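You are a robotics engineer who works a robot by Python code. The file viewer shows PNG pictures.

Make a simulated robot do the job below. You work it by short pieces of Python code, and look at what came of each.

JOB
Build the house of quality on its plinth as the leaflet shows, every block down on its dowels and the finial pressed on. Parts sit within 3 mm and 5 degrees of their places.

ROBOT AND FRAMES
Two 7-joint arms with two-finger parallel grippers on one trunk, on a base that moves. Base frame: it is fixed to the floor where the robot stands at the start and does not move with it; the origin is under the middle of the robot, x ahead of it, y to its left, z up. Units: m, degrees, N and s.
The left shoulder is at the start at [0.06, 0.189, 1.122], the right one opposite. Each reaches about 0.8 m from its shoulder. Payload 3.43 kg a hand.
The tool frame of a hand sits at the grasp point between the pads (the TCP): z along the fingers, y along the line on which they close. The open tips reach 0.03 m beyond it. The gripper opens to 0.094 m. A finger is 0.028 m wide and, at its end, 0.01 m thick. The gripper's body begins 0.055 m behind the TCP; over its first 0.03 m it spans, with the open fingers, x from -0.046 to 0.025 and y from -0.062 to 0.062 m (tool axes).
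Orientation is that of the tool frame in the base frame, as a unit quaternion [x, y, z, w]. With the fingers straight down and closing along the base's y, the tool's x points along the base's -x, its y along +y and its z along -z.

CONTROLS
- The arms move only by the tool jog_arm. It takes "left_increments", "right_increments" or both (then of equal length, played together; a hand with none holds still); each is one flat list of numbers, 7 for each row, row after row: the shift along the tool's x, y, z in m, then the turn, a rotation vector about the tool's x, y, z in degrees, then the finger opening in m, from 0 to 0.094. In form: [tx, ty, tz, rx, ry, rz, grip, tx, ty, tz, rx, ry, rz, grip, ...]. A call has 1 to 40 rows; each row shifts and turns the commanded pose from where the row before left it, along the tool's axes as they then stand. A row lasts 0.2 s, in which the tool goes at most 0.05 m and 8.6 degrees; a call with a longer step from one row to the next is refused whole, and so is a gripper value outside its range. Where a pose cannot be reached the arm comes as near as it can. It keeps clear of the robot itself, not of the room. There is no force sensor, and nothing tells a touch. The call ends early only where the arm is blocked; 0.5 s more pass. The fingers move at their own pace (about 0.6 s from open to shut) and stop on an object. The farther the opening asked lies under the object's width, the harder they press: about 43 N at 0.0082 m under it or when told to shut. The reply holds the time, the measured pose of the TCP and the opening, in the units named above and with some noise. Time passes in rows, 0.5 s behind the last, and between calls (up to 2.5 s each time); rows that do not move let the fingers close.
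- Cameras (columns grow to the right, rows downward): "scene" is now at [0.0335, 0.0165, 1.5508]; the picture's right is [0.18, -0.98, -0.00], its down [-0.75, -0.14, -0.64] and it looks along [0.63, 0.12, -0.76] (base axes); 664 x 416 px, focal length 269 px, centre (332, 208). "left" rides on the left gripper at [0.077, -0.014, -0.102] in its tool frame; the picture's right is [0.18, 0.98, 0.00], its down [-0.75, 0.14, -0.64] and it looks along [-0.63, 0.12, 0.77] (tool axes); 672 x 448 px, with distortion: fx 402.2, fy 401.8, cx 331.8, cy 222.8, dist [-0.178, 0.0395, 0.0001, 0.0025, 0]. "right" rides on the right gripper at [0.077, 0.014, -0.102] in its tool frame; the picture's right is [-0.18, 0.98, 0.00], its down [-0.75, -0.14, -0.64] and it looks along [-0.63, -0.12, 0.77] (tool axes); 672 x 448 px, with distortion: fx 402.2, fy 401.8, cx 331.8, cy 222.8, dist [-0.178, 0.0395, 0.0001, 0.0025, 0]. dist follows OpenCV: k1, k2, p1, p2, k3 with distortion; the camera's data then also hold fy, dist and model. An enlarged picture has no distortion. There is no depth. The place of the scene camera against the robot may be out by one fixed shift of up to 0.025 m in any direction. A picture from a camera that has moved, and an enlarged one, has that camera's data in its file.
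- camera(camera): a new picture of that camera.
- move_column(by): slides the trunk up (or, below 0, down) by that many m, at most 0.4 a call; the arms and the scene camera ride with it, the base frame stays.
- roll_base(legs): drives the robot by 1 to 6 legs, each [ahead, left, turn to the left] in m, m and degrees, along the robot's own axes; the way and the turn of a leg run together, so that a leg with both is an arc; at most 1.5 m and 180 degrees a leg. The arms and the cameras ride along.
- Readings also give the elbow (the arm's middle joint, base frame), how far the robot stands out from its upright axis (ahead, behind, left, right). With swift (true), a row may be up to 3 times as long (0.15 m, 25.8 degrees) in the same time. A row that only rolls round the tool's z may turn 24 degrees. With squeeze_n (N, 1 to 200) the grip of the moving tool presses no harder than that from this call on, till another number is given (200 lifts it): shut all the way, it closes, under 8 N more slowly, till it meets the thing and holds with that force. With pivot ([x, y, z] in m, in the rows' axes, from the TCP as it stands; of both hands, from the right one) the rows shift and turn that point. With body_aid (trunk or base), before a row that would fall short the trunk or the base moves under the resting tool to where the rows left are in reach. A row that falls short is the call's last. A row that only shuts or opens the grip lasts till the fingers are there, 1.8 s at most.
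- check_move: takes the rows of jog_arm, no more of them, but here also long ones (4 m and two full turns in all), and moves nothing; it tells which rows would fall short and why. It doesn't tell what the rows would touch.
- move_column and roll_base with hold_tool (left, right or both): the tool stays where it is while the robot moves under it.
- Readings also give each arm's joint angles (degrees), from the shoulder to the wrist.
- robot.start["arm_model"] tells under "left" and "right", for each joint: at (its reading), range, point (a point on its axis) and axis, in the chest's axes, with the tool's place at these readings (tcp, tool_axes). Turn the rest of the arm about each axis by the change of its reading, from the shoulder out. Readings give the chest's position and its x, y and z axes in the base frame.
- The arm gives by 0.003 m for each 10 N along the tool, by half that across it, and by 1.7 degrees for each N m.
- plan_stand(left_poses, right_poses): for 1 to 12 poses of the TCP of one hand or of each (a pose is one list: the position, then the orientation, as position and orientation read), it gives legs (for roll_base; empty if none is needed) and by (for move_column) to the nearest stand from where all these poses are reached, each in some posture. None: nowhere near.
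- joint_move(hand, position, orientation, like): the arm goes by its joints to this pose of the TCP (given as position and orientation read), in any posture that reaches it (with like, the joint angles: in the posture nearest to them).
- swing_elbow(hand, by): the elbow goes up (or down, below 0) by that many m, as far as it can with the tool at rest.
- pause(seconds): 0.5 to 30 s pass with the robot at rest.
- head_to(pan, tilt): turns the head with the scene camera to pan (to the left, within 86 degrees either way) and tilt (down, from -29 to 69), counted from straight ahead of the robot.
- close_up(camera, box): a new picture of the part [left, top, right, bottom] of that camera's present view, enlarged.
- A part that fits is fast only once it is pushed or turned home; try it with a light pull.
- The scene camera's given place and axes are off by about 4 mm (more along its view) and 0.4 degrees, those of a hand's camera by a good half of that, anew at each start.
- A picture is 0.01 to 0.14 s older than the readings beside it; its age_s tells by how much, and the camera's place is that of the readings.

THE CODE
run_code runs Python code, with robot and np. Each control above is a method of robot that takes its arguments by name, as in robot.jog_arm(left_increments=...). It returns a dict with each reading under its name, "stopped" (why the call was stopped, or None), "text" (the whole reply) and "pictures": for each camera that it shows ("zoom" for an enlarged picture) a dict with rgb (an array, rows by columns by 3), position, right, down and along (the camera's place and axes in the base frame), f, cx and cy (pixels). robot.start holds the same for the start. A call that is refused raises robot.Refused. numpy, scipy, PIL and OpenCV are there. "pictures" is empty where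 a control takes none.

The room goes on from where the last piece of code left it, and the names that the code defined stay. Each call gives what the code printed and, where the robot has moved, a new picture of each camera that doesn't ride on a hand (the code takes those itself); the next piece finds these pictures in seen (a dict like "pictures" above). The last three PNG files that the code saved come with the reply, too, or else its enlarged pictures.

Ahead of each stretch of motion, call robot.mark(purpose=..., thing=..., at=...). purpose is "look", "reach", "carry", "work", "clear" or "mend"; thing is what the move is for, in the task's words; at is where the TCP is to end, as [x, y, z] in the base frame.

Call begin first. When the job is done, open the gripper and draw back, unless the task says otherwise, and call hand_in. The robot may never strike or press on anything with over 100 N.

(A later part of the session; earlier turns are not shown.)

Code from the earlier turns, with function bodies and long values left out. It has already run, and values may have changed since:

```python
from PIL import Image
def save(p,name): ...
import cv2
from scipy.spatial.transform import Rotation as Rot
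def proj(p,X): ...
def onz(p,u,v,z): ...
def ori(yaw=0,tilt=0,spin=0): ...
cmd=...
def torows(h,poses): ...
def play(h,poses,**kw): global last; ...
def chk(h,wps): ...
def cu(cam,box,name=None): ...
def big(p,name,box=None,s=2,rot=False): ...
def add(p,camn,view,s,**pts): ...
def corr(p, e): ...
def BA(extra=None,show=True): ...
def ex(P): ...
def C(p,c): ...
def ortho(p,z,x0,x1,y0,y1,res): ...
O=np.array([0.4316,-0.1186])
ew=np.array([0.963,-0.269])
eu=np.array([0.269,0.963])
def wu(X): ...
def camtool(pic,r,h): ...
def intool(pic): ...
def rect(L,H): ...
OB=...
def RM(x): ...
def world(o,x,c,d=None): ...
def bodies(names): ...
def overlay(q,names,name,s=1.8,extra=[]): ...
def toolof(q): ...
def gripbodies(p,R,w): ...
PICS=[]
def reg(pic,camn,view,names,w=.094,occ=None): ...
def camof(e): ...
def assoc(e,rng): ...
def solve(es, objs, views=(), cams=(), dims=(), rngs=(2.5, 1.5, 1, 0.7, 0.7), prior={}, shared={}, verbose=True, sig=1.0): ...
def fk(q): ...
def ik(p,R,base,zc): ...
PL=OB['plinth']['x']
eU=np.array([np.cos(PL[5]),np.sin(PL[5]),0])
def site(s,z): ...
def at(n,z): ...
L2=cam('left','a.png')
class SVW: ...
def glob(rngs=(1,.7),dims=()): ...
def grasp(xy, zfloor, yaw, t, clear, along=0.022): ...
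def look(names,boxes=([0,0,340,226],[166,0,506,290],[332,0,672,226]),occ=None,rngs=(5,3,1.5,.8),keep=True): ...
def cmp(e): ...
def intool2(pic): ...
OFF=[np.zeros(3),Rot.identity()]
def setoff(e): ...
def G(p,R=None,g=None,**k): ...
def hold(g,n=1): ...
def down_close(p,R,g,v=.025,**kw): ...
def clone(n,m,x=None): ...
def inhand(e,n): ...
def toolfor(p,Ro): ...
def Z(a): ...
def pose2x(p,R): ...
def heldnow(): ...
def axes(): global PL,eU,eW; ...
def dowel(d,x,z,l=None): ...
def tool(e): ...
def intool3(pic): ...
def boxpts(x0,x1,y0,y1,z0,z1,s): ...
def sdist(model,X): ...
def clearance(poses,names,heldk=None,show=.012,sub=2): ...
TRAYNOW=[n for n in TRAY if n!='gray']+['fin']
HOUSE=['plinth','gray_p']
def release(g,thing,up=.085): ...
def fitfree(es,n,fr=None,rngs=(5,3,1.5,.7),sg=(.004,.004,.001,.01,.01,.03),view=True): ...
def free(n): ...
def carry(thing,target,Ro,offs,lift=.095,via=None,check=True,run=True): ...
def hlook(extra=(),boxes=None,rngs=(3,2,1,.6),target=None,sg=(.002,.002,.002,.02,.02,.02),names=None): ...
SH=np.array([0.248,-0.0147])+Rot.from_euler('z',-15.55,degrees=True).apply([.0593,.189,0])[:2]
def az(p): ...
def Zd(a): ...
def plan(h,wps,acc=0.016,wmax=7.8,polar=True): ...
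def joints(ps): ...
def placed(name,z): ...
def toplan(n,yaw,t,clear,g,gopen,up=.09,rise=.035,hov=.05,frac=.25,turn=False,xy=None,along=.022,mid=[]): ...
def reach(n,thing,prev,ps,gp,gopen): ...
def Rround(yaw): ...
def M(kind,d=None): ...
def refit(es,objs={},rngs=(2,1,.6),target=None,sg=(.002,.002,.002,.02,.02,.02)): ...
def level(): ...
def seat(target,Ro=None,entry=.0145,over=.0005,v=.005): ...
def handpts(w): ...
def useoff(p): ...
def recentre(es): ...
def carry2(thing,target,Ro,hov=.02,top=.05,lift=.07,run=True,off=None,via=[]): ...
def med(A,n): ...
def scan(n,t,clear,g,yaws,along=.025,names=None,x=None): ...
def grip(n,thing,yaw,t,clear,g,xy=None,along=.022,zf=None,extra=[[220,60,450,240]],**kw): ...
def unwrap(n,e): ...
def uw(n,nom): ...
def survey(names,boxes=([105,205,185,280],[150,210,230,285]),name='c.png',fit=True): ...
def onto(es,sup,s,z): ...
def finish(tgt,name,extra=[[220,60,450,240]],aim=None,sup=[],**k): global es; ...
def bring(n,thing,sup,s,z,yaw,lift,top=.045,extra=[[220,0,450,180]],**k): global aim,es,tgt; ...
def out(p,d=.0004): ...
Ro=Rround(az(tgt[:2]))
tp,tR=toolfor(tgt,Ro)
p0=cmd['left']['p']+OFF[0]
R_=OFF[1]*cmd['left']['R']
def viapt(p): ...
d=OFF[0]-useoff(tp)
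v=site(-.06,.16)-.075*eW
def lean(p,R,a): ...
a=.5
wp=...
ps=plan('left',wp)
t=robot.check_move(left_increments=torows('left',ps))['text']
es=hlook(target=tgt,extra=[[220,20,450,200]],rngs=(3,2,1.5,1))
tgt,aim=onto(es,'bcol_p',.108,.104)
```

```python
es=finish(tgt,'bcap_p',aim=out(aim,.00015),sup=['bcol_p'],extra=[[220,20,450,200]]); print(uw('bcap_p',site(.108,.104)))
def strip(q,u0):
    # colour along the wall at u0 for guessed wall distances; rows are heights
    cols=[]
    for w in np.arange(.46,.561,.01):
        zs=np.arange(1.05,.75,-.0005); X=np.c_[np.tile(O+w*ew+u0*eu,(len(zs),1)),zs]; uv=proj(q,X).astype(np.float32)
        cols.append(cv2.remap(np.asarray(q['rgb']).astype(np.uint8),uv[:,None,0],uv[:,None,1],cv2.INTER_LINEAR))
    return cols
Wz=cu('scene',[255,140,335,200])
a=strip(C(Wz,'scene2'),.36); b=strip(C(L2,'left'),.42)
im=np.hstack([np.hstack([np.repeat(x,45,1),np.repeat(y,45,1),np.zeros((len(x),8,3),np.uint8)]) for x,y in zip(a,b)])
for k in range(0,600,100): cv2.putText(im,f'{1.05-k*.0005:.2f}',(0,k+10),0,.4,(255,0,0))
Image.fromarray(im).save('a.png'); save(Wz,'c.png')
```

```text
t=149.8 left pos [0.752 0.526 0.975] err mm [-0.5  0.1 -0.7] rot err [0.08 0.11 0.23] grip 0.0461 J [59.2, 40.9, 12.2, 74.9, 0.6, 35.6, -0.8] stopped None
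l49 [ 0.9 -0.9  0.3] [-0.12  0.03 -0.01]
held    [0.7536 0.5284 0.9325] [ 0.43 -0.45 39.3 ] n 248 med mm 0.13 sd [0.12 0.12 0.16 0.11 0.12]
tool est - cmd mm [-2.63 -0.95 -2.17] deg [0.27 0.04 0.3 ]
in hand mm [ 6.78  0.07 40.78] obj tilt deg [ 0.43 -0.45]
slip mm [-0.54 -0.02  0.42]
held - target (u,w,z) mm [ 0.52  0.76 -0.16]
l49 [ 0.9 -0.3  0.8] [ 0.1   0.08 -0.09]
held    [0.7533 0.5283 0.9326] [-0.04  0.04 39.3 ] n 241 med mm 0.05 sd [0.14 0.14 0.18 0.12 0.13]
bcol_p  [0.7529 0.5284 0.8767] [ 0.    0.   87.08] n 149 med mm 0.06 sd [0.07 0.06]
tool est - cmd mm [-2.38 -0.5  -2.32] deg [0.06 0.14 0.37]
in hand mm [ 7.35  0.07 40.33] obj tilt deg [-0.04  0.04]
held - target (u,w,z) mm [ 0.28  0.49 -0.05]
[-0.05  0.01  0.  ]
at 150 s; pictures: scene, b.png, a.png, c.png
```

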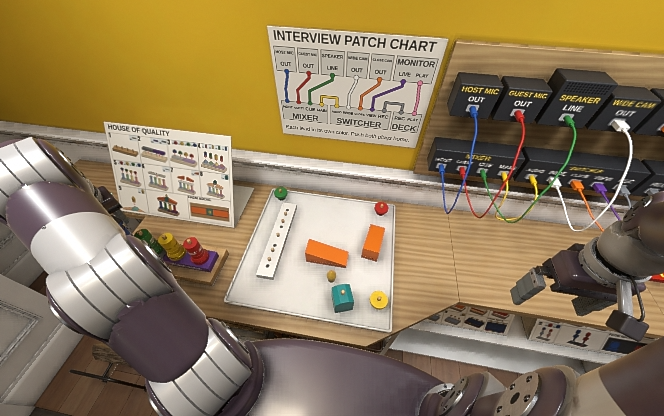

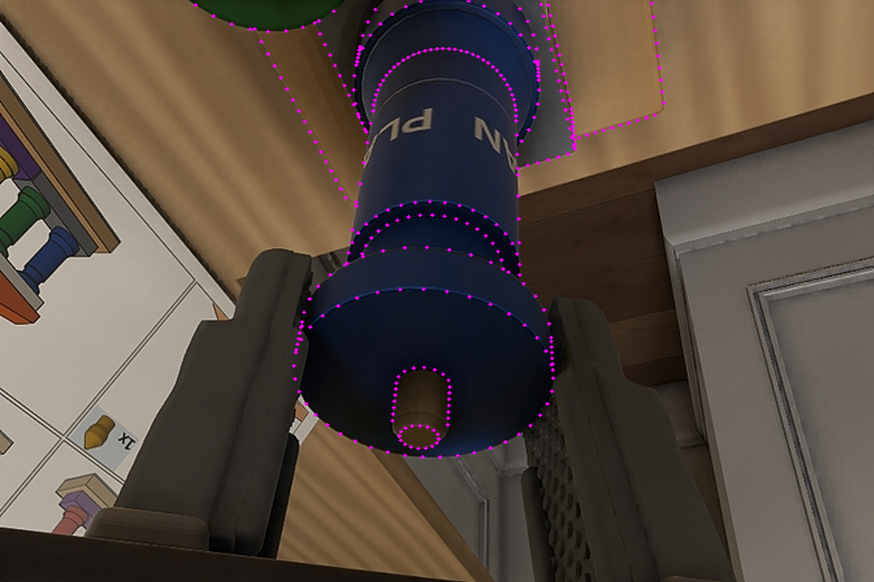

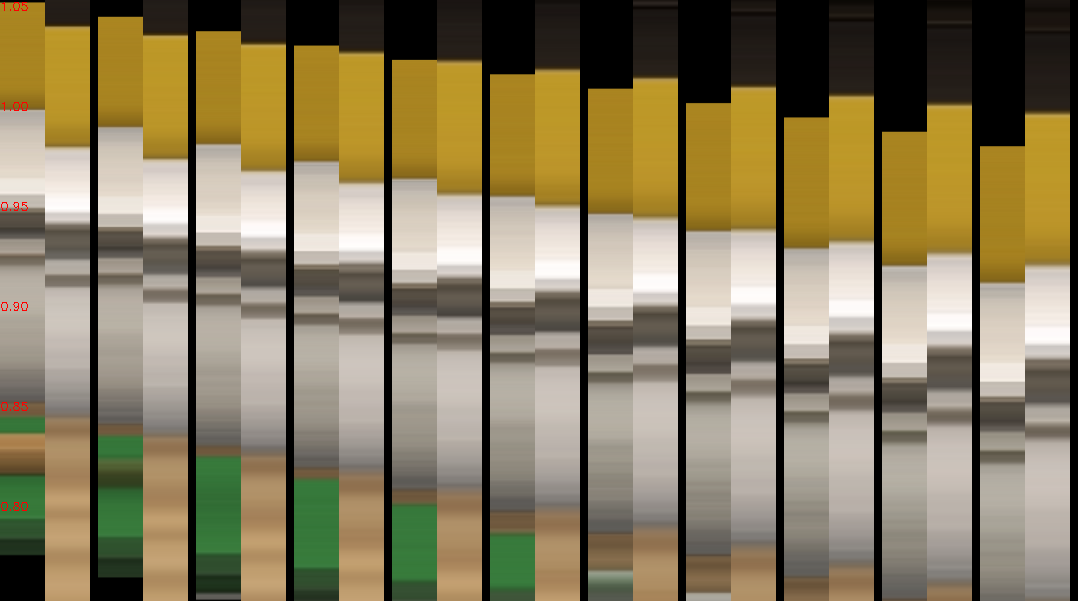

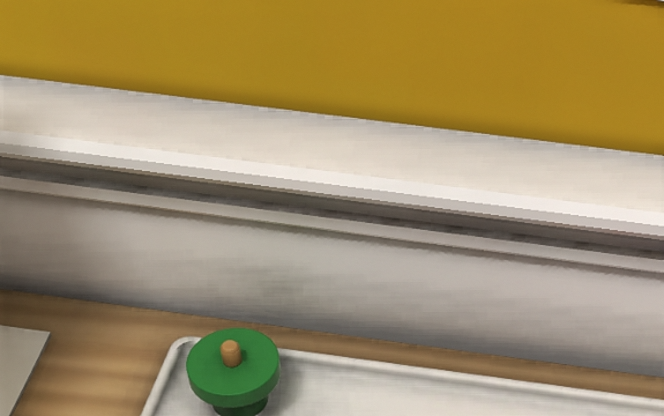

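```python
def wall(p,R,g=.06): X=R.apply(np.vstack(list(handpts(g).values())))+p; return round(float(.485-((X[:,:2]-O)@ew).max()),4)
print(wall(*grasp(OB['gcap']['x'],.804,-13,22,.008,.018)))
ps,gp,ok=toplan('gcap',-13,22,.008,.060,.060,up=.06,rise=.04,along=.018,hov=.05,frac=.4); joints(ps)
if ok: es=reach('gcap','green capital','blue capital',ps,gp,.060)
```

```text
0.0209
16 rows; near: {'finger-bcap_p': (6.0, 0), 'finger-leaflet': (-15.9, 10), 'body-leaflet': (-7.9, 11), 'finger-gcap': (6.0, 15)}
every row is in reach
[[ 59  59  55  51  46  42  37  33  29  26  22  19  15  13  12]
 [ 74  74  78  80  82  83  83  83  81  79  76  72  68  64  62]
 [  1   1   1   2   2   3   3   4   5   6   7   7   8   8   8]
 [ 38  41  40  38  37  36  35  32  30  28  27  27  27  28  28]
 [ -1  -1  -2  -3  -4  -6  -7  -9 -10 -12 -13 -15 -16 -16 -17]]
at 150 s; pictures: scene
```

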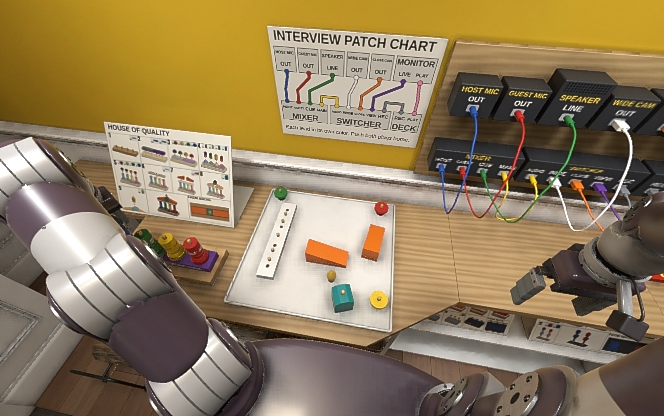

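```python
def WU(w,u,z): return np.r_[O+w*ew+u*eu,z]
vp=WU(.29,.35,.99)
ps,gp,ok=toplan('gcap',-13,22,.008,.060,.060,up=.06,rise=.04,along=.018,hov=.05,frac=.2,mid=[G(vp,ori(az(vp)-6,20),b=.08)])
b=clearance(ps,TRAYNOW+HOUSE,show=.04)
if ok: es=reach('gcap','green capital','blue capital',ps,gp,.060)
```

```text
18 rows; near: {'finger-bcap_p': (6.0, 0), 'finger-gcap': (6.0, 17)}
every row is in reach
17 rows; near: {'finger-bcol_p': (19.4, 0), 'finger-gcol_p': (36.7, 0), 'finger-bcap_p': (6.0, 0), 'finger-beam': (38.9, 16), 'finger-gcap': (29.8, 16)}
t=151.1 left pos [0.7513 0.5261 0.9752] err mm [-1.2  0.2 -0.5] rot err [0.1  0.11 0.13] grip 0.06 J [59.2, 40.7, 12.2, 75.1, 0.6, 35.6, -0.8] stopped None
t=155.6 left pos [0.9512 0.1051 0.8962] err mm [-0.2  0.7 -1.3] rot err [0.15 0.33 0.4 ] grip 0.06 J [12.4, 55.8, 13.4, 61.5, 7.7, 27.8, -16.1] stopped None
l50 [-1.2 -0.1  0.2] [-0.02 -0.02  0.02]
gcap    [0.9558 0.1025 0.8041] [0. 0. 0.] n 247 med mm 0.08 sd [0.13 0.16]
gcap moved mm [0.19 0.16 0.  ] deg [0. 0. 0.]
tool est - cmd mm [-1.28  0.33 -3.03] deg [0.15 0.17 0.28]
at 156 s; pictures: scene, a.png
```

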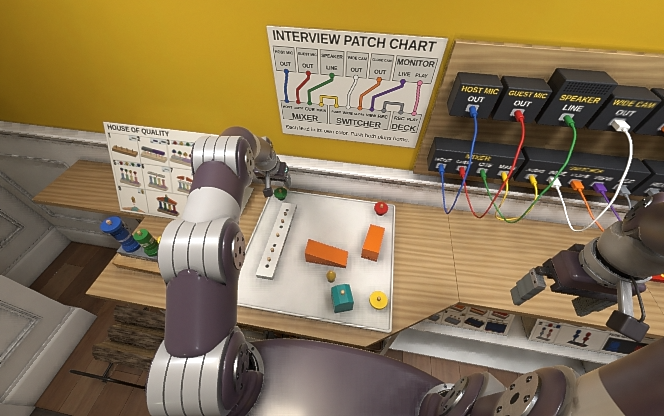

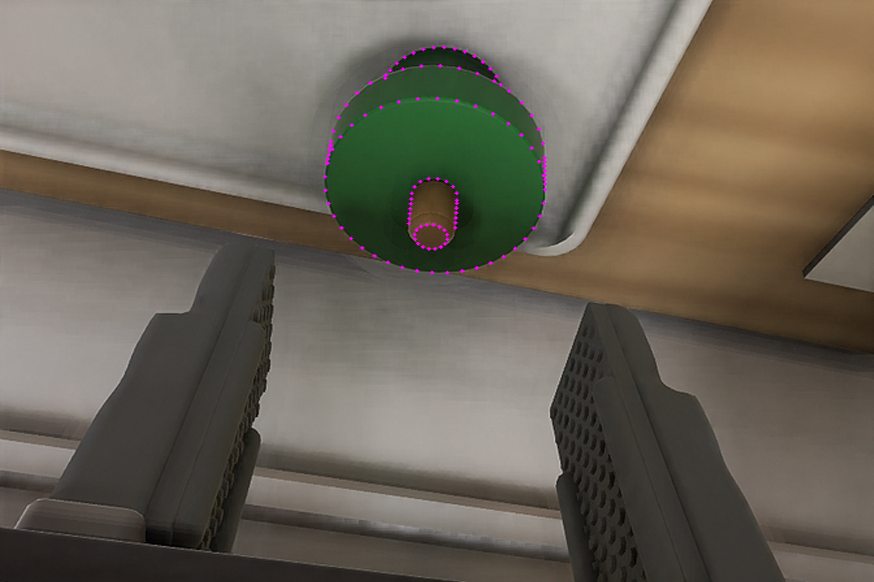

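```python
e2=[e for e in PICS if e['view']=='l2'][1]; e50=[e for e in PICS if e['view']=='l50'][1]; q2=camof(e2); q50=camof(e50)
def wuz(X): return np.r_[(X[:2]-O)@ew,(X[:2]-O)@eu,X[2]]
print('cap',wuz(OB['gcap']['x'][:3]),'cams',wuz(q2['position']),wuz(q50['position']))
for z in(.804,.808,.812,.816,.82):
    print(z,'l50 outer',wuz(onz(q50,640/1.3,128/1.3,z))[:2],'l50 inner',wuz(onz(q50,603/1.3,128/1.3,z))[:2],'| l2 outer',wuz(onz(q2,999/1.8,600/1.8,z))[:2],'l2 inner',wuz(onz(q2,955/1.8,600/1.8,z))[:2])
p=cu('left',[420,40,540,140],'a.png'); save(e2['pic'],'b.png')
```

```text
cap [0.4453 0.354  0.8041] cams [0.0693 0.4783 1.2052] [0.3306 0.3365 0.9616]
0.804 l50 outer [0.4386 0.4016] l50 inner [0.4409 0.3931] | l2 outer [0.4203 0.3999] l2 inner [0.4228 0.3888]
0.808 l50 outer [0.4359 0.4   ] l50 inner [0.4381 0.3917] | l2 outer [0.4168 0.4007] l2 inner [0.4193 0.3897]
0.812 l50 outer [0.4332 0.3983] l50 inner [0.4353 0.3903] | l2 outer [0.4133 0.4015] l2 inner [0.4158 0.3906]
0.816 l50 outer [0.4304 0.3967] l50 inner [0.4325 0.3888] | l2 outer [0.4098 0.4023] l2 inner [0.4122 0.3915]
0.82 l50 outer [0.4277 0.395 ] l50 inner [0.4297 0.3874] | l2 outer [0.4063 0.4031] l2 inner [0.4087 0.3924]
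at 156 s; pictures: a.png, b.png
```

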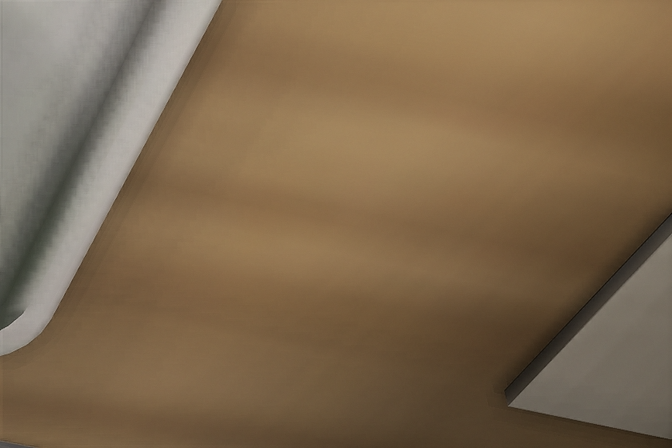

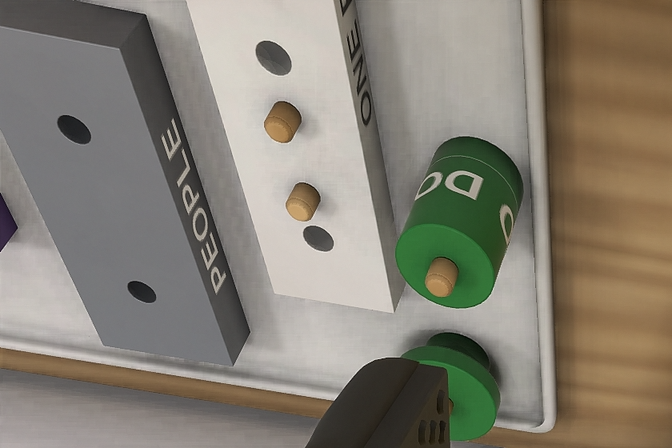

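```python
cmd['left']['g']=.0565
es=grip('gcap','green capital',-13,22,.012,.038,along=.0215)
p0=cmd['left']['p']+OFF[0]; R_=OFF[1]*cmd['left']['R']; vp=WU(.28,.37,1.0)
bring('gcap','green capital','gcol_p',.036,.104,az(site(.036,0)[:2]),.05,top=.045,extra=[[220,20,450,200]],via=[G(vp,Zd(az(vp)-az(p0)+3)*R_,b=.08)])
```

```text
t=157.2 left pos [0.9501 0.1042 0.8502] err mm [ 0.9  0.2 -2. ] rot err [-0.11  0.5   0.35] grip 0.0459 J [12.5, 61.1, 14.6, 58.7, 10.0, 24.4, -18.4] stopped None
l51 [-0.2  0.3 -0.6] [-0.02  0.16  0.03]
held    [0.9555 0.103  0.8047] [-0.13  0.1   0.  ] n 291 med mm 0.1 sd [0.2  0.13 0.23 0.13 0.13]
held moved mm [-0.36  0.44  0.6 ] deg [-0.13  0.1   0.  ]
l51 [ 0.   0.2 -0.3] [ 0.    0.01 -0.05]
held    [0.9556 0.1027 0.8043] [-0.22  0.12  0.  ] n 281 med mm 0.07 sd [0.23 0.15 0.27 0.15 0.15]
tool est - cmd mm [-0.84  0.59 -3.49] deg [-0.3   0.37  0.29]
in hand mm [ 9.61  0.14 43.94] obj tilt deg [-0.22  0.12]
fit (0.06768690346104511, 281) shift 0.00034051281552836604
15 rows; near: {'held-gcol_p': (10.6, 14)}
every row is in reach
t=161.5 left pos [0.7297 0.4556 0.9972] err mm [-1.  -0.4 -1.1] rot err [-0.37  0.02  0.15] grip 0.0458 J [55.0, 23.9, 17.9, 96.0, 1.8, 19.9, -2.0] stopped None
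l52 [1.4 0.2 0.5] [ 0.07  0.04 -0.02]
held    [0.7337 0.459  0.9518] [ 0.   -0.17 51.96] n 265 med mm 0.06 sd [0.13 0.12 0.16 0.1  0.1 ]
tool est - cmd mm [-2.89 -1.44 -2.45] deg [-0.33  0.09  0.22]
in hand mm [ 9.83  0.16 43.56] obj tilt deg [ 0.   -0.17]
slip mm [ 0.23  0.02 -0.38]
held - target (u,w,z) mm [-0.79 -0.07 19.15]
l52 [ 1.2 -0.3  0.2] [-0.05  0.07  0.03]
held    [0.7335 0.4587 0.9517] [ 0.07 -0.17 51.96] n 257 med mm 0.04 sd [0.16 0.16 0.18 0.11 0.11]
gcol_p  [0.7338 0.4594 0.8767] [  0.     0.   101.91] n 185 med mm 0.05 sd [0.09 0.09]
tool est - cmd mm [-2.97 -1.81 -2.56] deg [-0.2   0.06  0.23]
in hand mm [ 9.94  0.13 43.45] obj tilt deg [ 0.07 -0.17]
gcol_p off nominal [0.44 0.41] held - target [-0.83 -0.07 19.1 ]
at 162 s; pictures: scene, b.png, a.png
```

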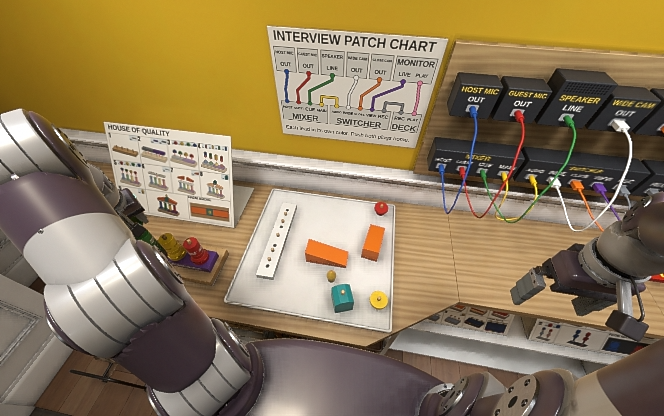

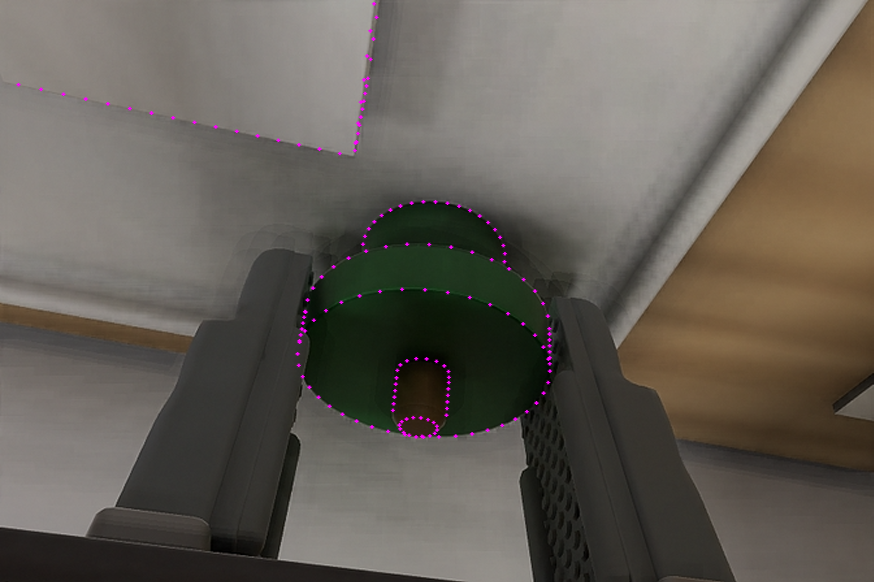

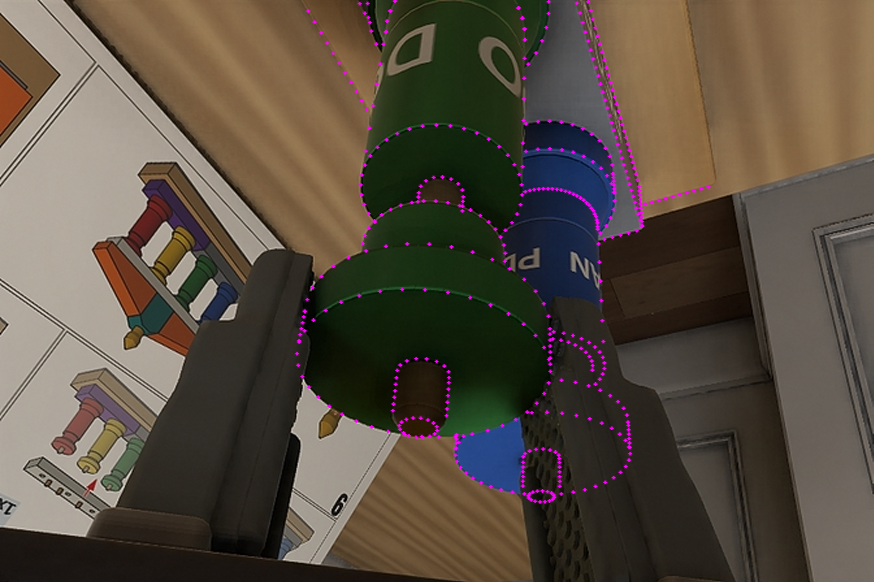

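```python
es=finish(tgt,'gcap_p',aim=out(aim,.00015),sup=['gcol_p'],extra=[[220,20,450,200]]); print(uw('gcap_p',site(.036,.104)))
def POL(r,a,z): return np.r_[SH+r*np.array([np.cos(np.radians(a)),np.sin(np.radians(a))]),z]
yb=az(OB['ycap']['x'][:2]); vp=POL(.39,-25,.98)
ps,gp,ok=toplan('ycap',yb,6,.012,.060,.060,up=.05,rise=.035,along=.018,hov=.05,frac=.2,mid=[G(vp,ori(-25,8),b=.12)]); joints(ps)
if ok: es=reach('ycap','yellow capital','green capital',ps,gp,.060)
```

```text
t=163.0 left pos [0.7309 0.4551 0.9782] err mm [-0.1 -1.7 -0.5] rot err [-0.23 -0.    0.18] grip 0.0458 J [55.0, 25.7, 19.1, 95.6, 2.0, 17.4, -2.3] stopped None
l53 [-0.4 -0.5 -0.1] [-0.04  0.1  -0.  ]
held    [0.7337 0.4594 0.9327] [ 0.27 -0.43 51.86] n 258 med mm 0.12 sd [0.13 0.12 0.14 0.1  0.1 ]
tool est - cmd mm [-3.51 -2.29 -1.76] deg [-0.09 -0.06  0.22]
in hand mm [ 9.42  0.13 43.94] obj tilt deg [ 0.27 -0.43]
slip mm [-0.53  0.    0.49]
held - target (u,w,z) mm [-0.05 -0.06  0.07]
l53 [-0.3 -0.7 -0.1] [-0.08  0.09 -0.04]
held    [0.7332 0.4589 0.9329] [ 0.06 -0.23 51.86] n 255 med mm 0.04 sd [0.15 0.14 0.16 0.11 0.11]
gcol_p  [0.7336 0.4594 0.8767] [  0.     0.   101.91] n 147 med mm 0.05 sd [0.07 0.06]
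tool est - cmd mm [-3.6  -2.26 -1.86] deg [-0.08 -0.11  0.23]
in hand mm [ 9.96  0.06 43.42] obj tilt deg [ 0.06 -0.23]
held - target (u,w,z) mm [-0.64 -0.47  0.25]
[-0.2  -0.05  0.  ]
21 rows; near: {'finger-gcap_p': (6.0, 0), 'finger-ycap': (6.0, 20)}
every row is in reach
[[ 55  54  51  48  43  38  31  25  18  11   5  -2  -8 -14 -21 -27 -33 -39
  -43 -45]
 [ 95  97 103 109 114 117 119 119 119 117 115 113 111 110 110 110 110 108
  107 106]
 [  1   1   1   1   1   1   1   1   0   0   0   0   0   0   0   0   0   1
    1   1]
 [ 19  23  22  21  20  20  20  21  21  22  24  25  26  25  23  21  19  18
   17  17]
 [ -1  -1  -1  -1  -1  -1  -1  -1  -1  -1  -1  -1  -1  -1  -1  -1  -1  -1
   -1  -2]]
t=163.5 left pos [0.7307 0.4558 0.9787] err mm [-0.3 -1.  -0. ] rot err [-0.23 -0.    0.18] grip 0.0602 J [55.0, 25.9, 19.1, 95.5, 1.9, 17.4, -2.2] stopped None
t=168.6 left pos [ 0.5398 -0.1721  0.8982] err mm [ 0.4 -1.9 -1. ] rot err [-0.22 -0.01  0.37] grip 0.0602 J [-44.6, 24.1, 28.1, 104.9, 1.1, 16.8, -1.8] stopped None
l54 [-1.1 -0.1  1.6] [ 0.06 -0.05 -0.06]
ycap    [ 0.5366 -0.1739  0.8041] [0. 0. 0.] n 218 med mm 0.06 sd [0.13 0.09]
ycap moved mm [-0.09  0.17  0.  ] deg [0. 0. 0.]
tool est - cmd mm [-0.82 -1.96 -1.59] deg [-0.18  0.18  0.32]
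at 169 s; pictures: scene, b.png, a.png
```

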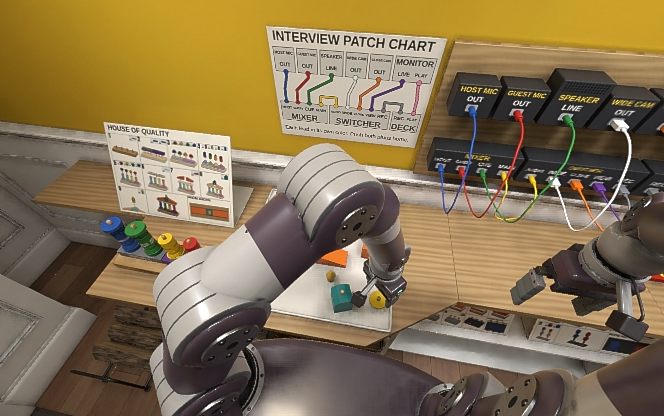

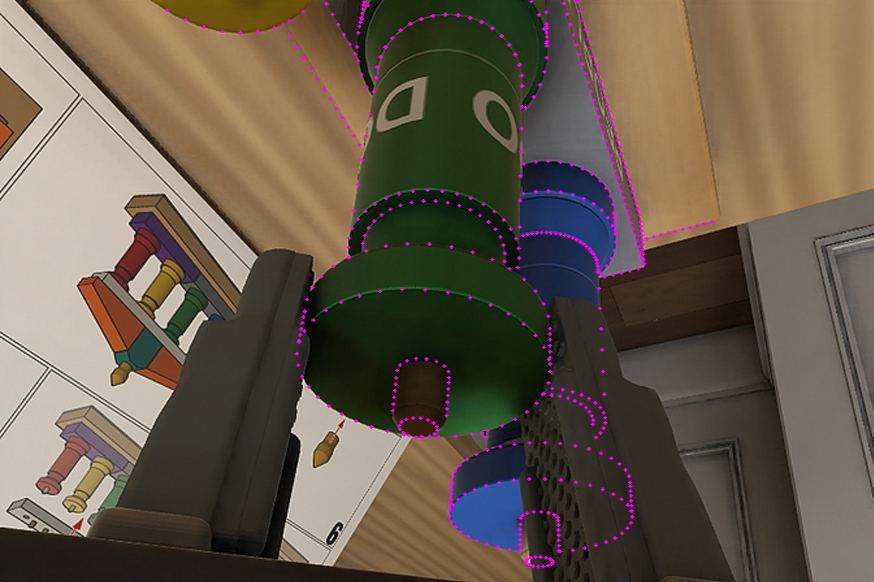

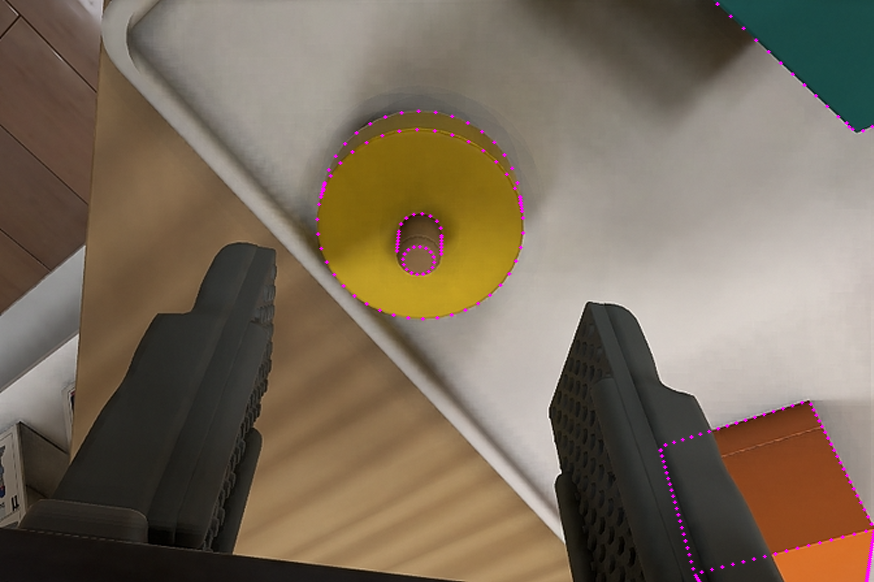

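```python
es=grip('ycap','yellow capital',yb,6,.013,.038,along=.019)
p0=cmd['left']['p']+OFF[0]; R_=OFF[1]*cmd['left']['R']; vp=POL(.39,-20,.985)
bring('ycap','yellow capital','ycol_p',-.036,.104,az(site(-.036,0)[:2])+3,.085,top=.042,extra=[[220,20,450,200]],via=[G(vp,Zd(az(vp)-az(p0))*R_,b=.12)])
```

```text
t=170.3 left pos [ 0.5379 -0.1721  0.8497] err mm [ 1.4 -1.9 -0.3] rot err [0.07 0.05 0.39] grip 0.0458 J [-45.3, 31.0, 31.2, 101.5, -1.1, 10.4, 1.1] stopped None
l55 [-0.9 -0.1  1.4] [ 0.04 -0.06  0.08]
held    [ 0.5358 -0.174   0.8048] [ 0.1  -0.01  0.  ] n 254 med mm 0.06 sd [0.2  0.1  0.23 0.12 0.14]
held moved mm [-0.89 -0.06  0.7 ] deg [ 0.1  -0.01  0.  ]
l55 [-1.   0.2  1. ] [ 0.06 -0.11  0.02]
held    [ 0.5354 -0.1739  0.8052] [0.19 0.17 0.  ] n 249 med mm 0.05 sd [0.24 0.11 0.29 0.14 0.17]
tool est - cmd mm [-1.87 -2.35 -1.37] deg [0.11 0.14 0.39]
in hand mm [ 2.77 -0.12 43.34] obj tilt deg [0.19 0.17]
fit (0.0472388968617935, 249) shift 0.001668037085029644
19 rows; near: {'held-ycol_p': (11.7, 18)}
every row is in reach
t=175.5 left pos [0.7163 0.3899 0.9949] err mm [ 0.9  0.5 -1.6] rot err [-0.15  0.43  0.08] grip 0.0458 J [48.9, 23.3, 18.3, 93.3, -0.7, 39.4, 3.6] stopped None
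l56 [-0.1 -0.4  0.3] [-0.15  0.12 -0.  ]
held    [0.7146 0.3885 0.9509] [-0.14  0.11 97.27] n 231 med mm 0.05 sd [0.11 0.11 0.18 0.15 0.14]
tool est - cmd mm [-2.05 -1.84 -2.3 ] deg [0.09 0.21 0.17]
in hand mm [ 2.92 -0.18 43.2 ] obj tilt deg [-0.14  0.11]
slip mm [ 0.14 -0.06 -0.13]
held - target (u,w,z) mm [-1.05  1.13 18.25]
l56 [ 0.2 -0.4  0.3] [-0.16  0.07 -0.06]
held    [0.7145 0.3887 0.9509] [-0.14  0.15 97.27] n 228 med mm 0.04 sd [0.13 0.12 0.19 0.16 0.15]
ycol_p  [0.7138 0.39   0.8767] [  0.     0.   109.07] n 164 med mm 0.06 sd [0.06 0.06]
tool est - cmd mm [-2.21 -1.7  -2.28] deg [0.05 0.15 0.18]
in hand mm [ 2.89 -0.12 43.28] obj tilt deg [-0.14  0.15]
ycol_p off nominal [0.14 0.41] held - target [-1.03  1.05 18.2 ]
at 176 s; pictures: scene, b.png, a.png
```

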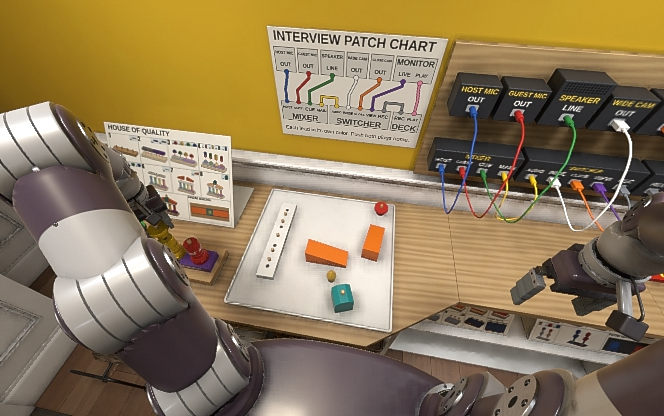

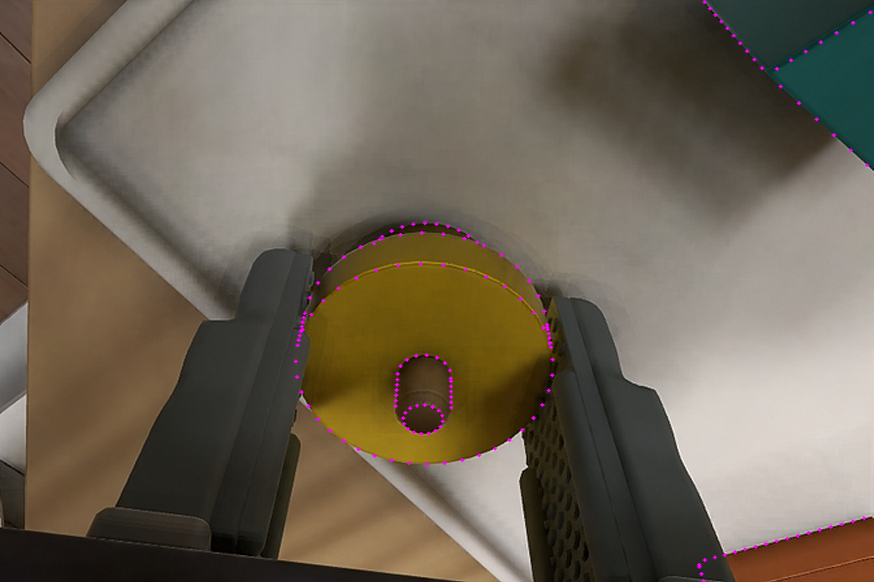

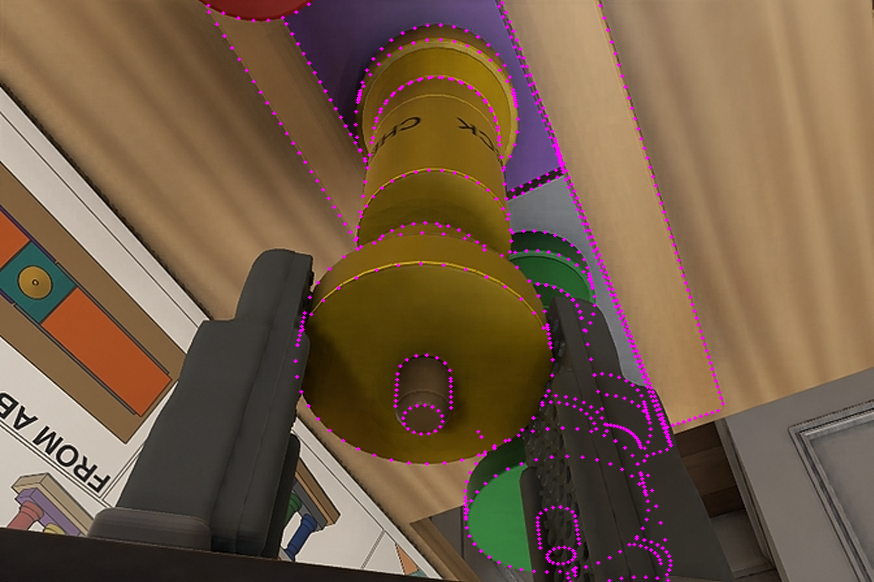

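```python
es=finish(tgt,'ycap_p',aim=out(aim,.00015),sup=['ycol_p'],extra=[[220,20,450,200]]); print(uw('ycap_p',site(-.036,.104)))
print('wall',wall(*grasp(OB['rcap']['x'],.804,-24,22,.012,.0215)))
ps,gp,ok=toplan('rcap',-24,22,.012,.058,.060,up=.05,rise=.035,along=.0215,hov=.05,frac=.2); joints(ps); b=clearance(ps,TRAYNOW+HOUSE,show=.04)
if ok: es=reach('rcap','red capital','yellow capital',ps,gp,.060)
```

```text
t=177.0 left pos [0.7125 0.3901 0.977 ] err mm [-1.9 -0.5 -0.8] rot err [ 0.14 -0.    0.11] grip 0.0458 J [49.2, 24.1, 19.9, 94.0, -0.8, 35.6, 3.3] stopped None
l57 [-0.7 -1.   0.4] [-0.23  0.12  0.11]
held    [0.7134 0.3907 0.9328] [ 0.85 -0.63 97.22] n 233 med mm 0.09 sd [0.12 0.12 0.17 0.16 0.15]
tool est - cmd mm [-2.87 -1.7  -1.5 ] deg [ 0.37 -0.1   0.13]
in hand mm [ 2.41  0.04 43.48] obj tilt deg [ 0.85 -0.63]
slip mm [-0.48  0.16  0.2 ]
held - target (u,w,z) mm [ 0.61 -0.54  0.15]
l57 [-0.5 -0.6  0.4] [-0.16  0.09  0.05]
held    [0.7133 0.3909 0.9329] [ 0.85 -0.43 97.22] n 228 med mm 0.06 sd [0.17 0.15 0.21 0.2  0.2 ]
ycol_p  [0.7137 0.3903 0.8767] [  0.     0.   109.07] n 138 med mm 0.08 sd [0.06 0.06]
tool est - cmd mm [-2.88 -1.5  -1.34] deg [ 0.27 -0.1   0.15]
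in hand mm [ 2.4   0.16 43.58] obj tilt deg [ 0.85 -0.43]
held - target (u,w,z) mm [ 0.82 -0.67  0.2 ]
[ 0.96 -0.26  0.  ]
wall 0.0192
20 rows; near: {'finger-ycap_p': (5.7, 0), 'finger-rcap': (5.0, 19)}
every row is in reach
[[ 49  48  43  37  31  25  19  14   8   3  -2  -6 -10 -14 -17 -20 -23 -24
  -25]
 [ 94  94  97 100 102 103 103 102 100  98  94  90  86  80  74  66  58  51
   47]
 [ -1  -1  -1  -2  -2  -3  -3  -4  -5  -6  -7  -8  -9 -10 -10 -10 -10  -9
   -9]
 [ 38  41  39  38  36  34  31  29  27  26  25  25  25  26  28  30  34  37
   39]
 [  3   4   5   6   7   8  10  12  13  15  17  19  20  21  22  23  23  23
   23]]
19 rows; near: {'finger-gcol_p': (33.3, 0), 'finger-ycol_p': (23.3, 0), 'finger-rcol_p': (33.1, 0), 'finger-gcap_p': (17.8, 0), 'finger-ycap_p': (5.7, 0), 'finger-rcap': (32.3, 17)}
t=177.6 left pos [0.7149 0.3901 0.9758] err mm [ 0.5 -0.5 -2. ] rot err [ 0.04 -0.03 -0.04] grip 0.0599 J [49.1, 24.4, 19.8, 93.8, -0.8, 35.8, 3.4] stopped None
t=182.4 left pos [ 0.8517 -0.2433  0.8997] err mm [ 0.8 -0.  -0.8] rot err [-0.07  0.3   0.31] grip 0.0579 J [-24.7, 67.3, 5.0, 48.7, -9.0, 38.1, 22.5] stopped None
l58 [-0.  -1.   0.6] [-0.04 -0.01 -0.  ]
rcap    [ 0.8546 -0.2459  0.8041] [0. 0. 0.] n 247 med mm 0.07 sd [0.91 0.93]
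rcap moved mm [-0.87  2.16  0.  ] deg [0. 0. 0.]
tool est - cmd mm [-1.27  0.83 -2.34] deg [-0.11  0.35  0.29]
at 182 s; pictures: scene, b.png, a.png
```

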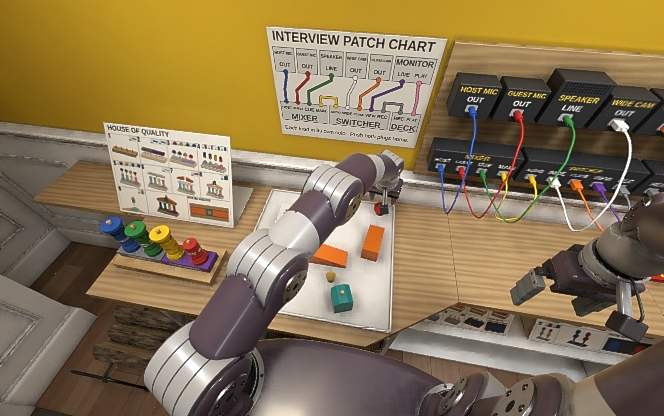

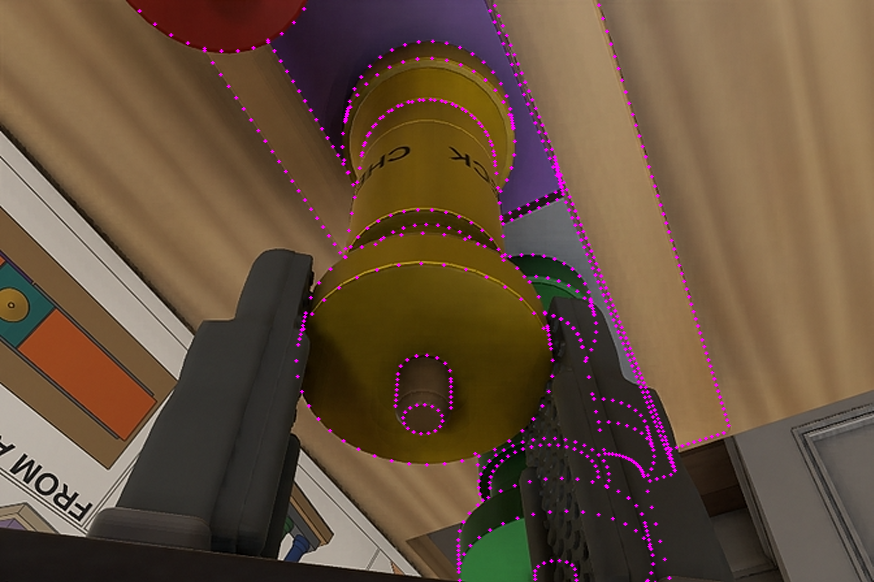

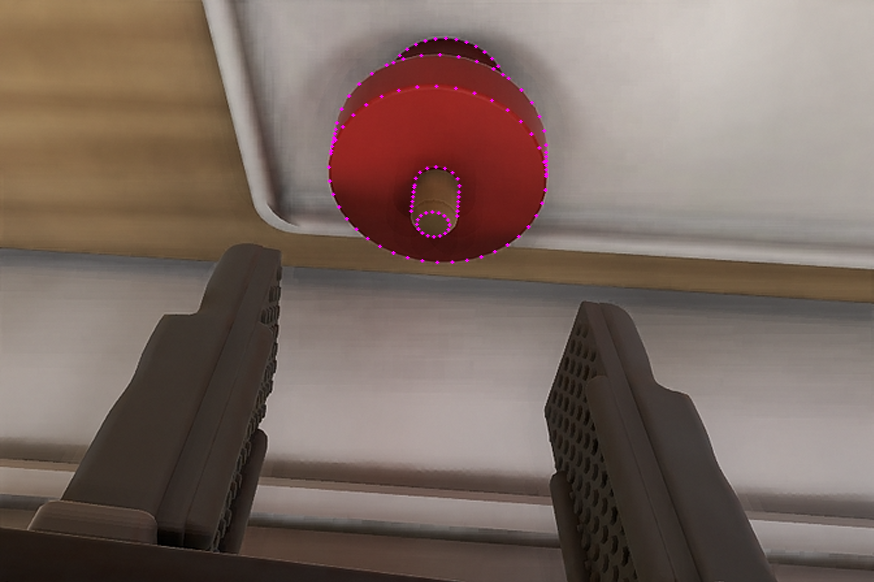

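```python
survey(['bcap_p','gcap_p','ycap_p','rcol_p'],boxes=([95,205,175,275],[140,210,230,285]),fit=False)
es=grip('rcap','red capital',-24,22,.012,.038,along=.0215)
p0=cmd['left']['p']+OFF[0]; R_=OFF[1]*cmd['left']['R']; vp=POL(.44,-12,.985)
bring('rcap','red capital','rcol_p',-.108,.104,az(site(-.108,0)[:2]),.055,top=.042,extra=[[220,20,450,200]],via=[G(vp,Zd(az(vp)+24+3)*R_,b=.12)])
```

```text
bcap_p scene - map (u,w,z) [-0.13  0.35  0.  ]
gcap_p scene - map (u,w,z) [-1.42 -0.59  0.  ]
ycap_p scene - map (u,w,z) [-0.35  0.5   0.  ]
rcol_p scene - map (u,w,z) [0.3  0.55 0.  ]
t=184.1 left pos [ 0.8486 -0.2451  0.8502] err mm [ 0.1 -1.7 -1.3] rot err [0.13 0.49 0.21] grip 0.0459 J [-25.2, 73.0, 6.0, 45.7, -11.3, 34.8, 24.8] stopped None
l59 [ 0.1 -1.1  0.5] [0.02 0.01 0.01]
held    [ 0.855  -0.2461  0.8044] [-0.02  0.16  0.  ] n 288 med mm 0.09 sd [0.85 0.86 0.44 0.13 0.13]
held moved mm [ 0.49 -0.21  0.35] deg [-0.02  0.16  0.  ]
l59 [ 0.  -0.2  0.1] [0.01 0.   0.  ]
held    [ 0.8552 -0.2461  0.8053] [-0.05  0.17  0.  ] n 281 med mm 0.08 sd [0.85 0.87 0.85 0.16 0.15]
tool est - cmd mm [-0.82  0.55 -1.61] deg [0.19 0.4  0.39]
in hand mm [ 8.93 -0.11 44.41] obj tilt deg [-0.05  0.17]
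fit (0.0765222497712336, 281) shift 0.0014270160612187461
18 rows; near: {'held-rcol_p': (10.7, 17)}
every row is in reach
t=189.1 left pos [0.6888 0.316  0.9966] err mm [-0.9 -0.7 -0.7] rot err [-0.13  0.28  0.24] grip 0.0459 J [41.8, 4.9, 26.6, 117.4, -1.7, 9.2, 2.1] stopped None
l60 [ 0.3 -1.1  0.2] [-0.21 -0.03  0.05]
held    [0.6944 0.3189 0.9502] [-0.14  0.06 50.65] n 257 med mm 0.06 sd [0.13 0.1  0.15 0.1  0.09]
tool est - cmd mm [-2.33 -1.31 -2.95] deg [0.09 0.22 0.33]
in hand mm [ 9.34 -0.14 43.89] obj tilt deg [-0.14  0.06]
slip mm [ 0.41 -0.03 -0.52]
held - target (u,w,z) mm [-0.88  1.1  17.53]
l60 [ 0.3 -0.6  0.5] [-0.11 -0.02  0.04]
held    [0.6945 0.319  0.9502] [-0.21  0.16 50.65] n 252 med mm 0.05 sd [0.15 0.12 0.16 0.12 0.1 ]
rcol_p  [0.6938 0.3203 0.8767] [ 0.    0.   38.64] n 183 med mm 0.06 sd [0.06 0.06]
tool est - cmd mm [-2.09 -1.1  -2.88] deg [0.03 0.29 0.34]
in hand mm [ 9.38 -0.15 43.85] obj tilt deg [-0.21  0.16]
rcol_p off nominal [-0.37  0.58] held - target [-1.   1.  17.6]
at 189 s; pictures: scene, c.png, b.png, a.png
```

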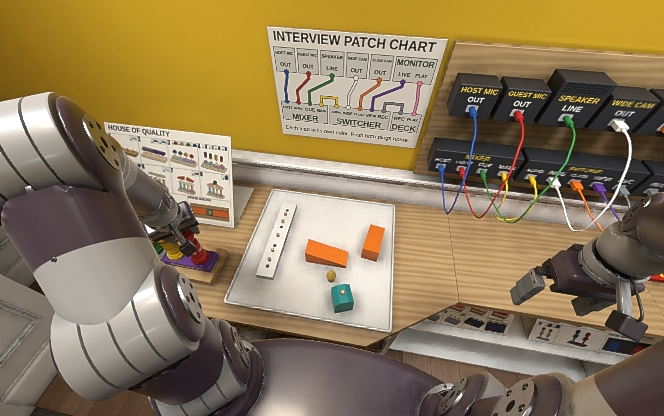

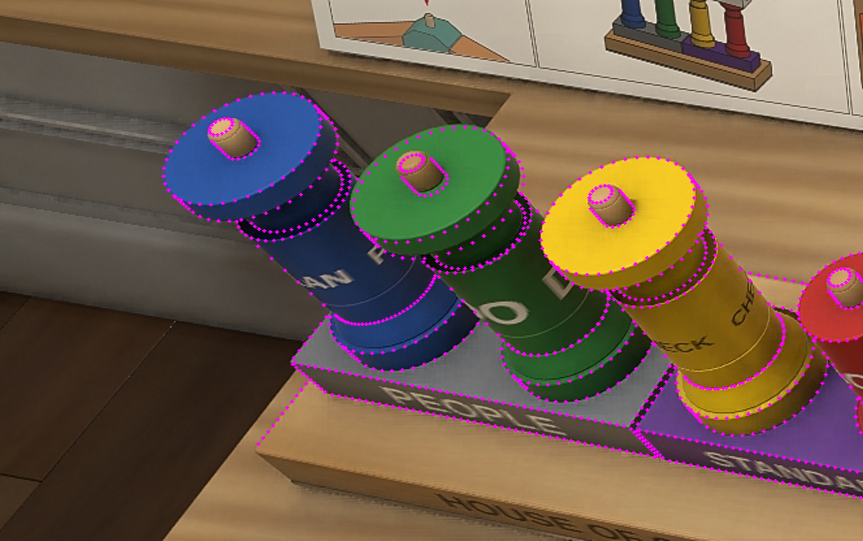

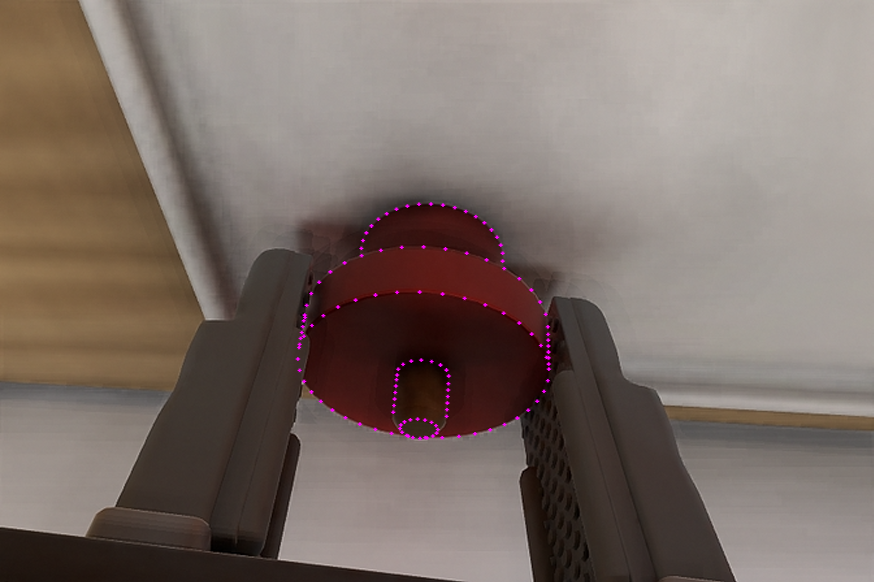

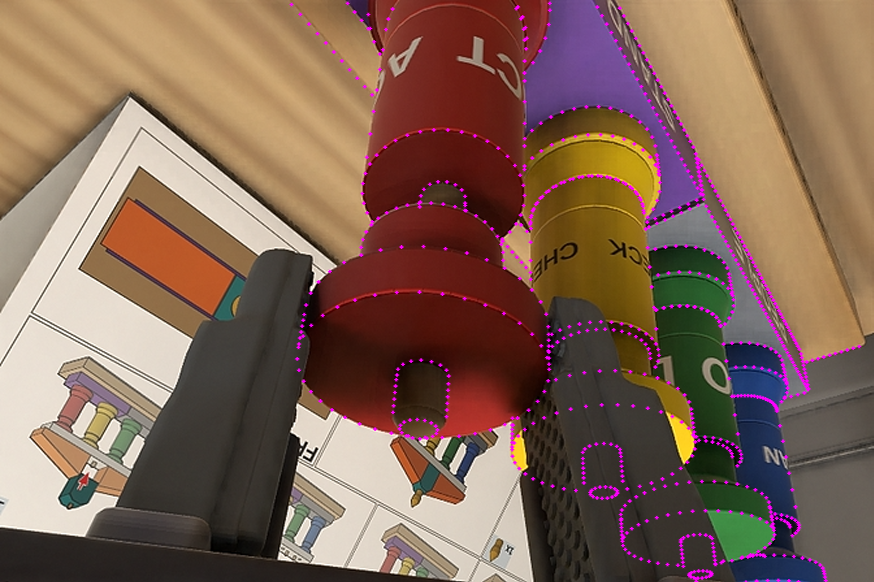

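```python
es=finish(tgt,'rcap_p',aim=out(aim,.00015),sup=['rcol_p'],extra=[[220,20,450,200]]); print(uw('rcap_p',site(-.108,.104)))
s4=[e for e in PICS if e['view']=='s4']
for start in((0,0),(.0007,.0007),(-.0014,-.0006)):
    old={n:OB[n]['x'].copy() for n in HOUSE}
    OB['gcap_p']['x'][:3]+=start[0]*eU+start[1]*eW
    A=solve(s4,{'gcap_p':[0,1]},rngs=(1,.7,.5),verbose=False); print(start,uw('gcap_p',site(.036,.104)),med(A,'gcap_p'),med(A,'bcap_p'))
    for n in old: OB[n]['x']=old[n]
overlay(camof(s4[0]),HOUSE,'a.png',s=1.8)
e=reg(cu('left',[480,200,620,300]),'left',es[0]['view'],HOUSE,w=.046); e['skip']=True; overlay(camof(e),HOUSE,'c.png',s=1.3)
```

```text
t=190.4 left pos [0.6901 0.3172 0.9793] err mm [ 1.3 -0.8  0.1] rot err [0.02 0.29 0.41] grip 0.0459 J [42.1, 6.8, 28.4, 117.2, -2.2, 5.4, 2.2] stopped None
l61 [-0.8 -0.5  0. ] [-0.14  0.01  0.14]
held    [0.6944 0.3213 0.9323] [ 0.32 -0.47 50.64] n 257 med mm 0.13 sd [0.14 0.11 0.14 0.11 0.1 ]
tool est - cmd mm [-2.11 -0.85 -2.43] deg [0.12 0.22 0.28]
in hand mm [ 8.79 -0.05 44.4 ] obj tilt deg [ 0.32 -0.47]
slip mm [-0.59  0.11  0.55]
held - target (u,w,z) mm [ 1.16  0.3  -0.32]
l61 [-0.5  0.1  0.1] [-0.03 -0.03  0.1 ]
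held    [0.6939 0.3211 0.9328] [-0.01 -0.09 50.64] n 251 med mm 0.04 sd [0.16 0.12 0.16 0.12 0.11]
rcol_p  [0.6941 0.3207 0.8767] [ 0.    0.   38.64] n 149 med mm 0.07 sd [0.07 0.06]
tool est - cmd mm [-2.06 -0.59 -2.2 ] deg [0.02 0.27 0.25]
in hand mm [ 9.31 -0.17 43.91] obj tilt deg [-0.01 -0.09]
held - target (u,w,z) mm [ 0.79 -0.15  0.15]
[0.42 0.43 0.  ]
(0, 0) [0.25 0.32 0.  ] (0.11995163066506888, 255) (0.34300879625330194, 130)
(0.0007, 0.0007) [0.26 0.33 0.  ] (0.1169261217167102, 255) (0.34300879625330194, 130)
(-0.0014, -0.0006) [-1.89 -0.77  0.  ] (0.22427052334437386, 154) (0.34300879625330194, 130)
at 190 s; pictures: scene, b.png, a.png, c.png
```

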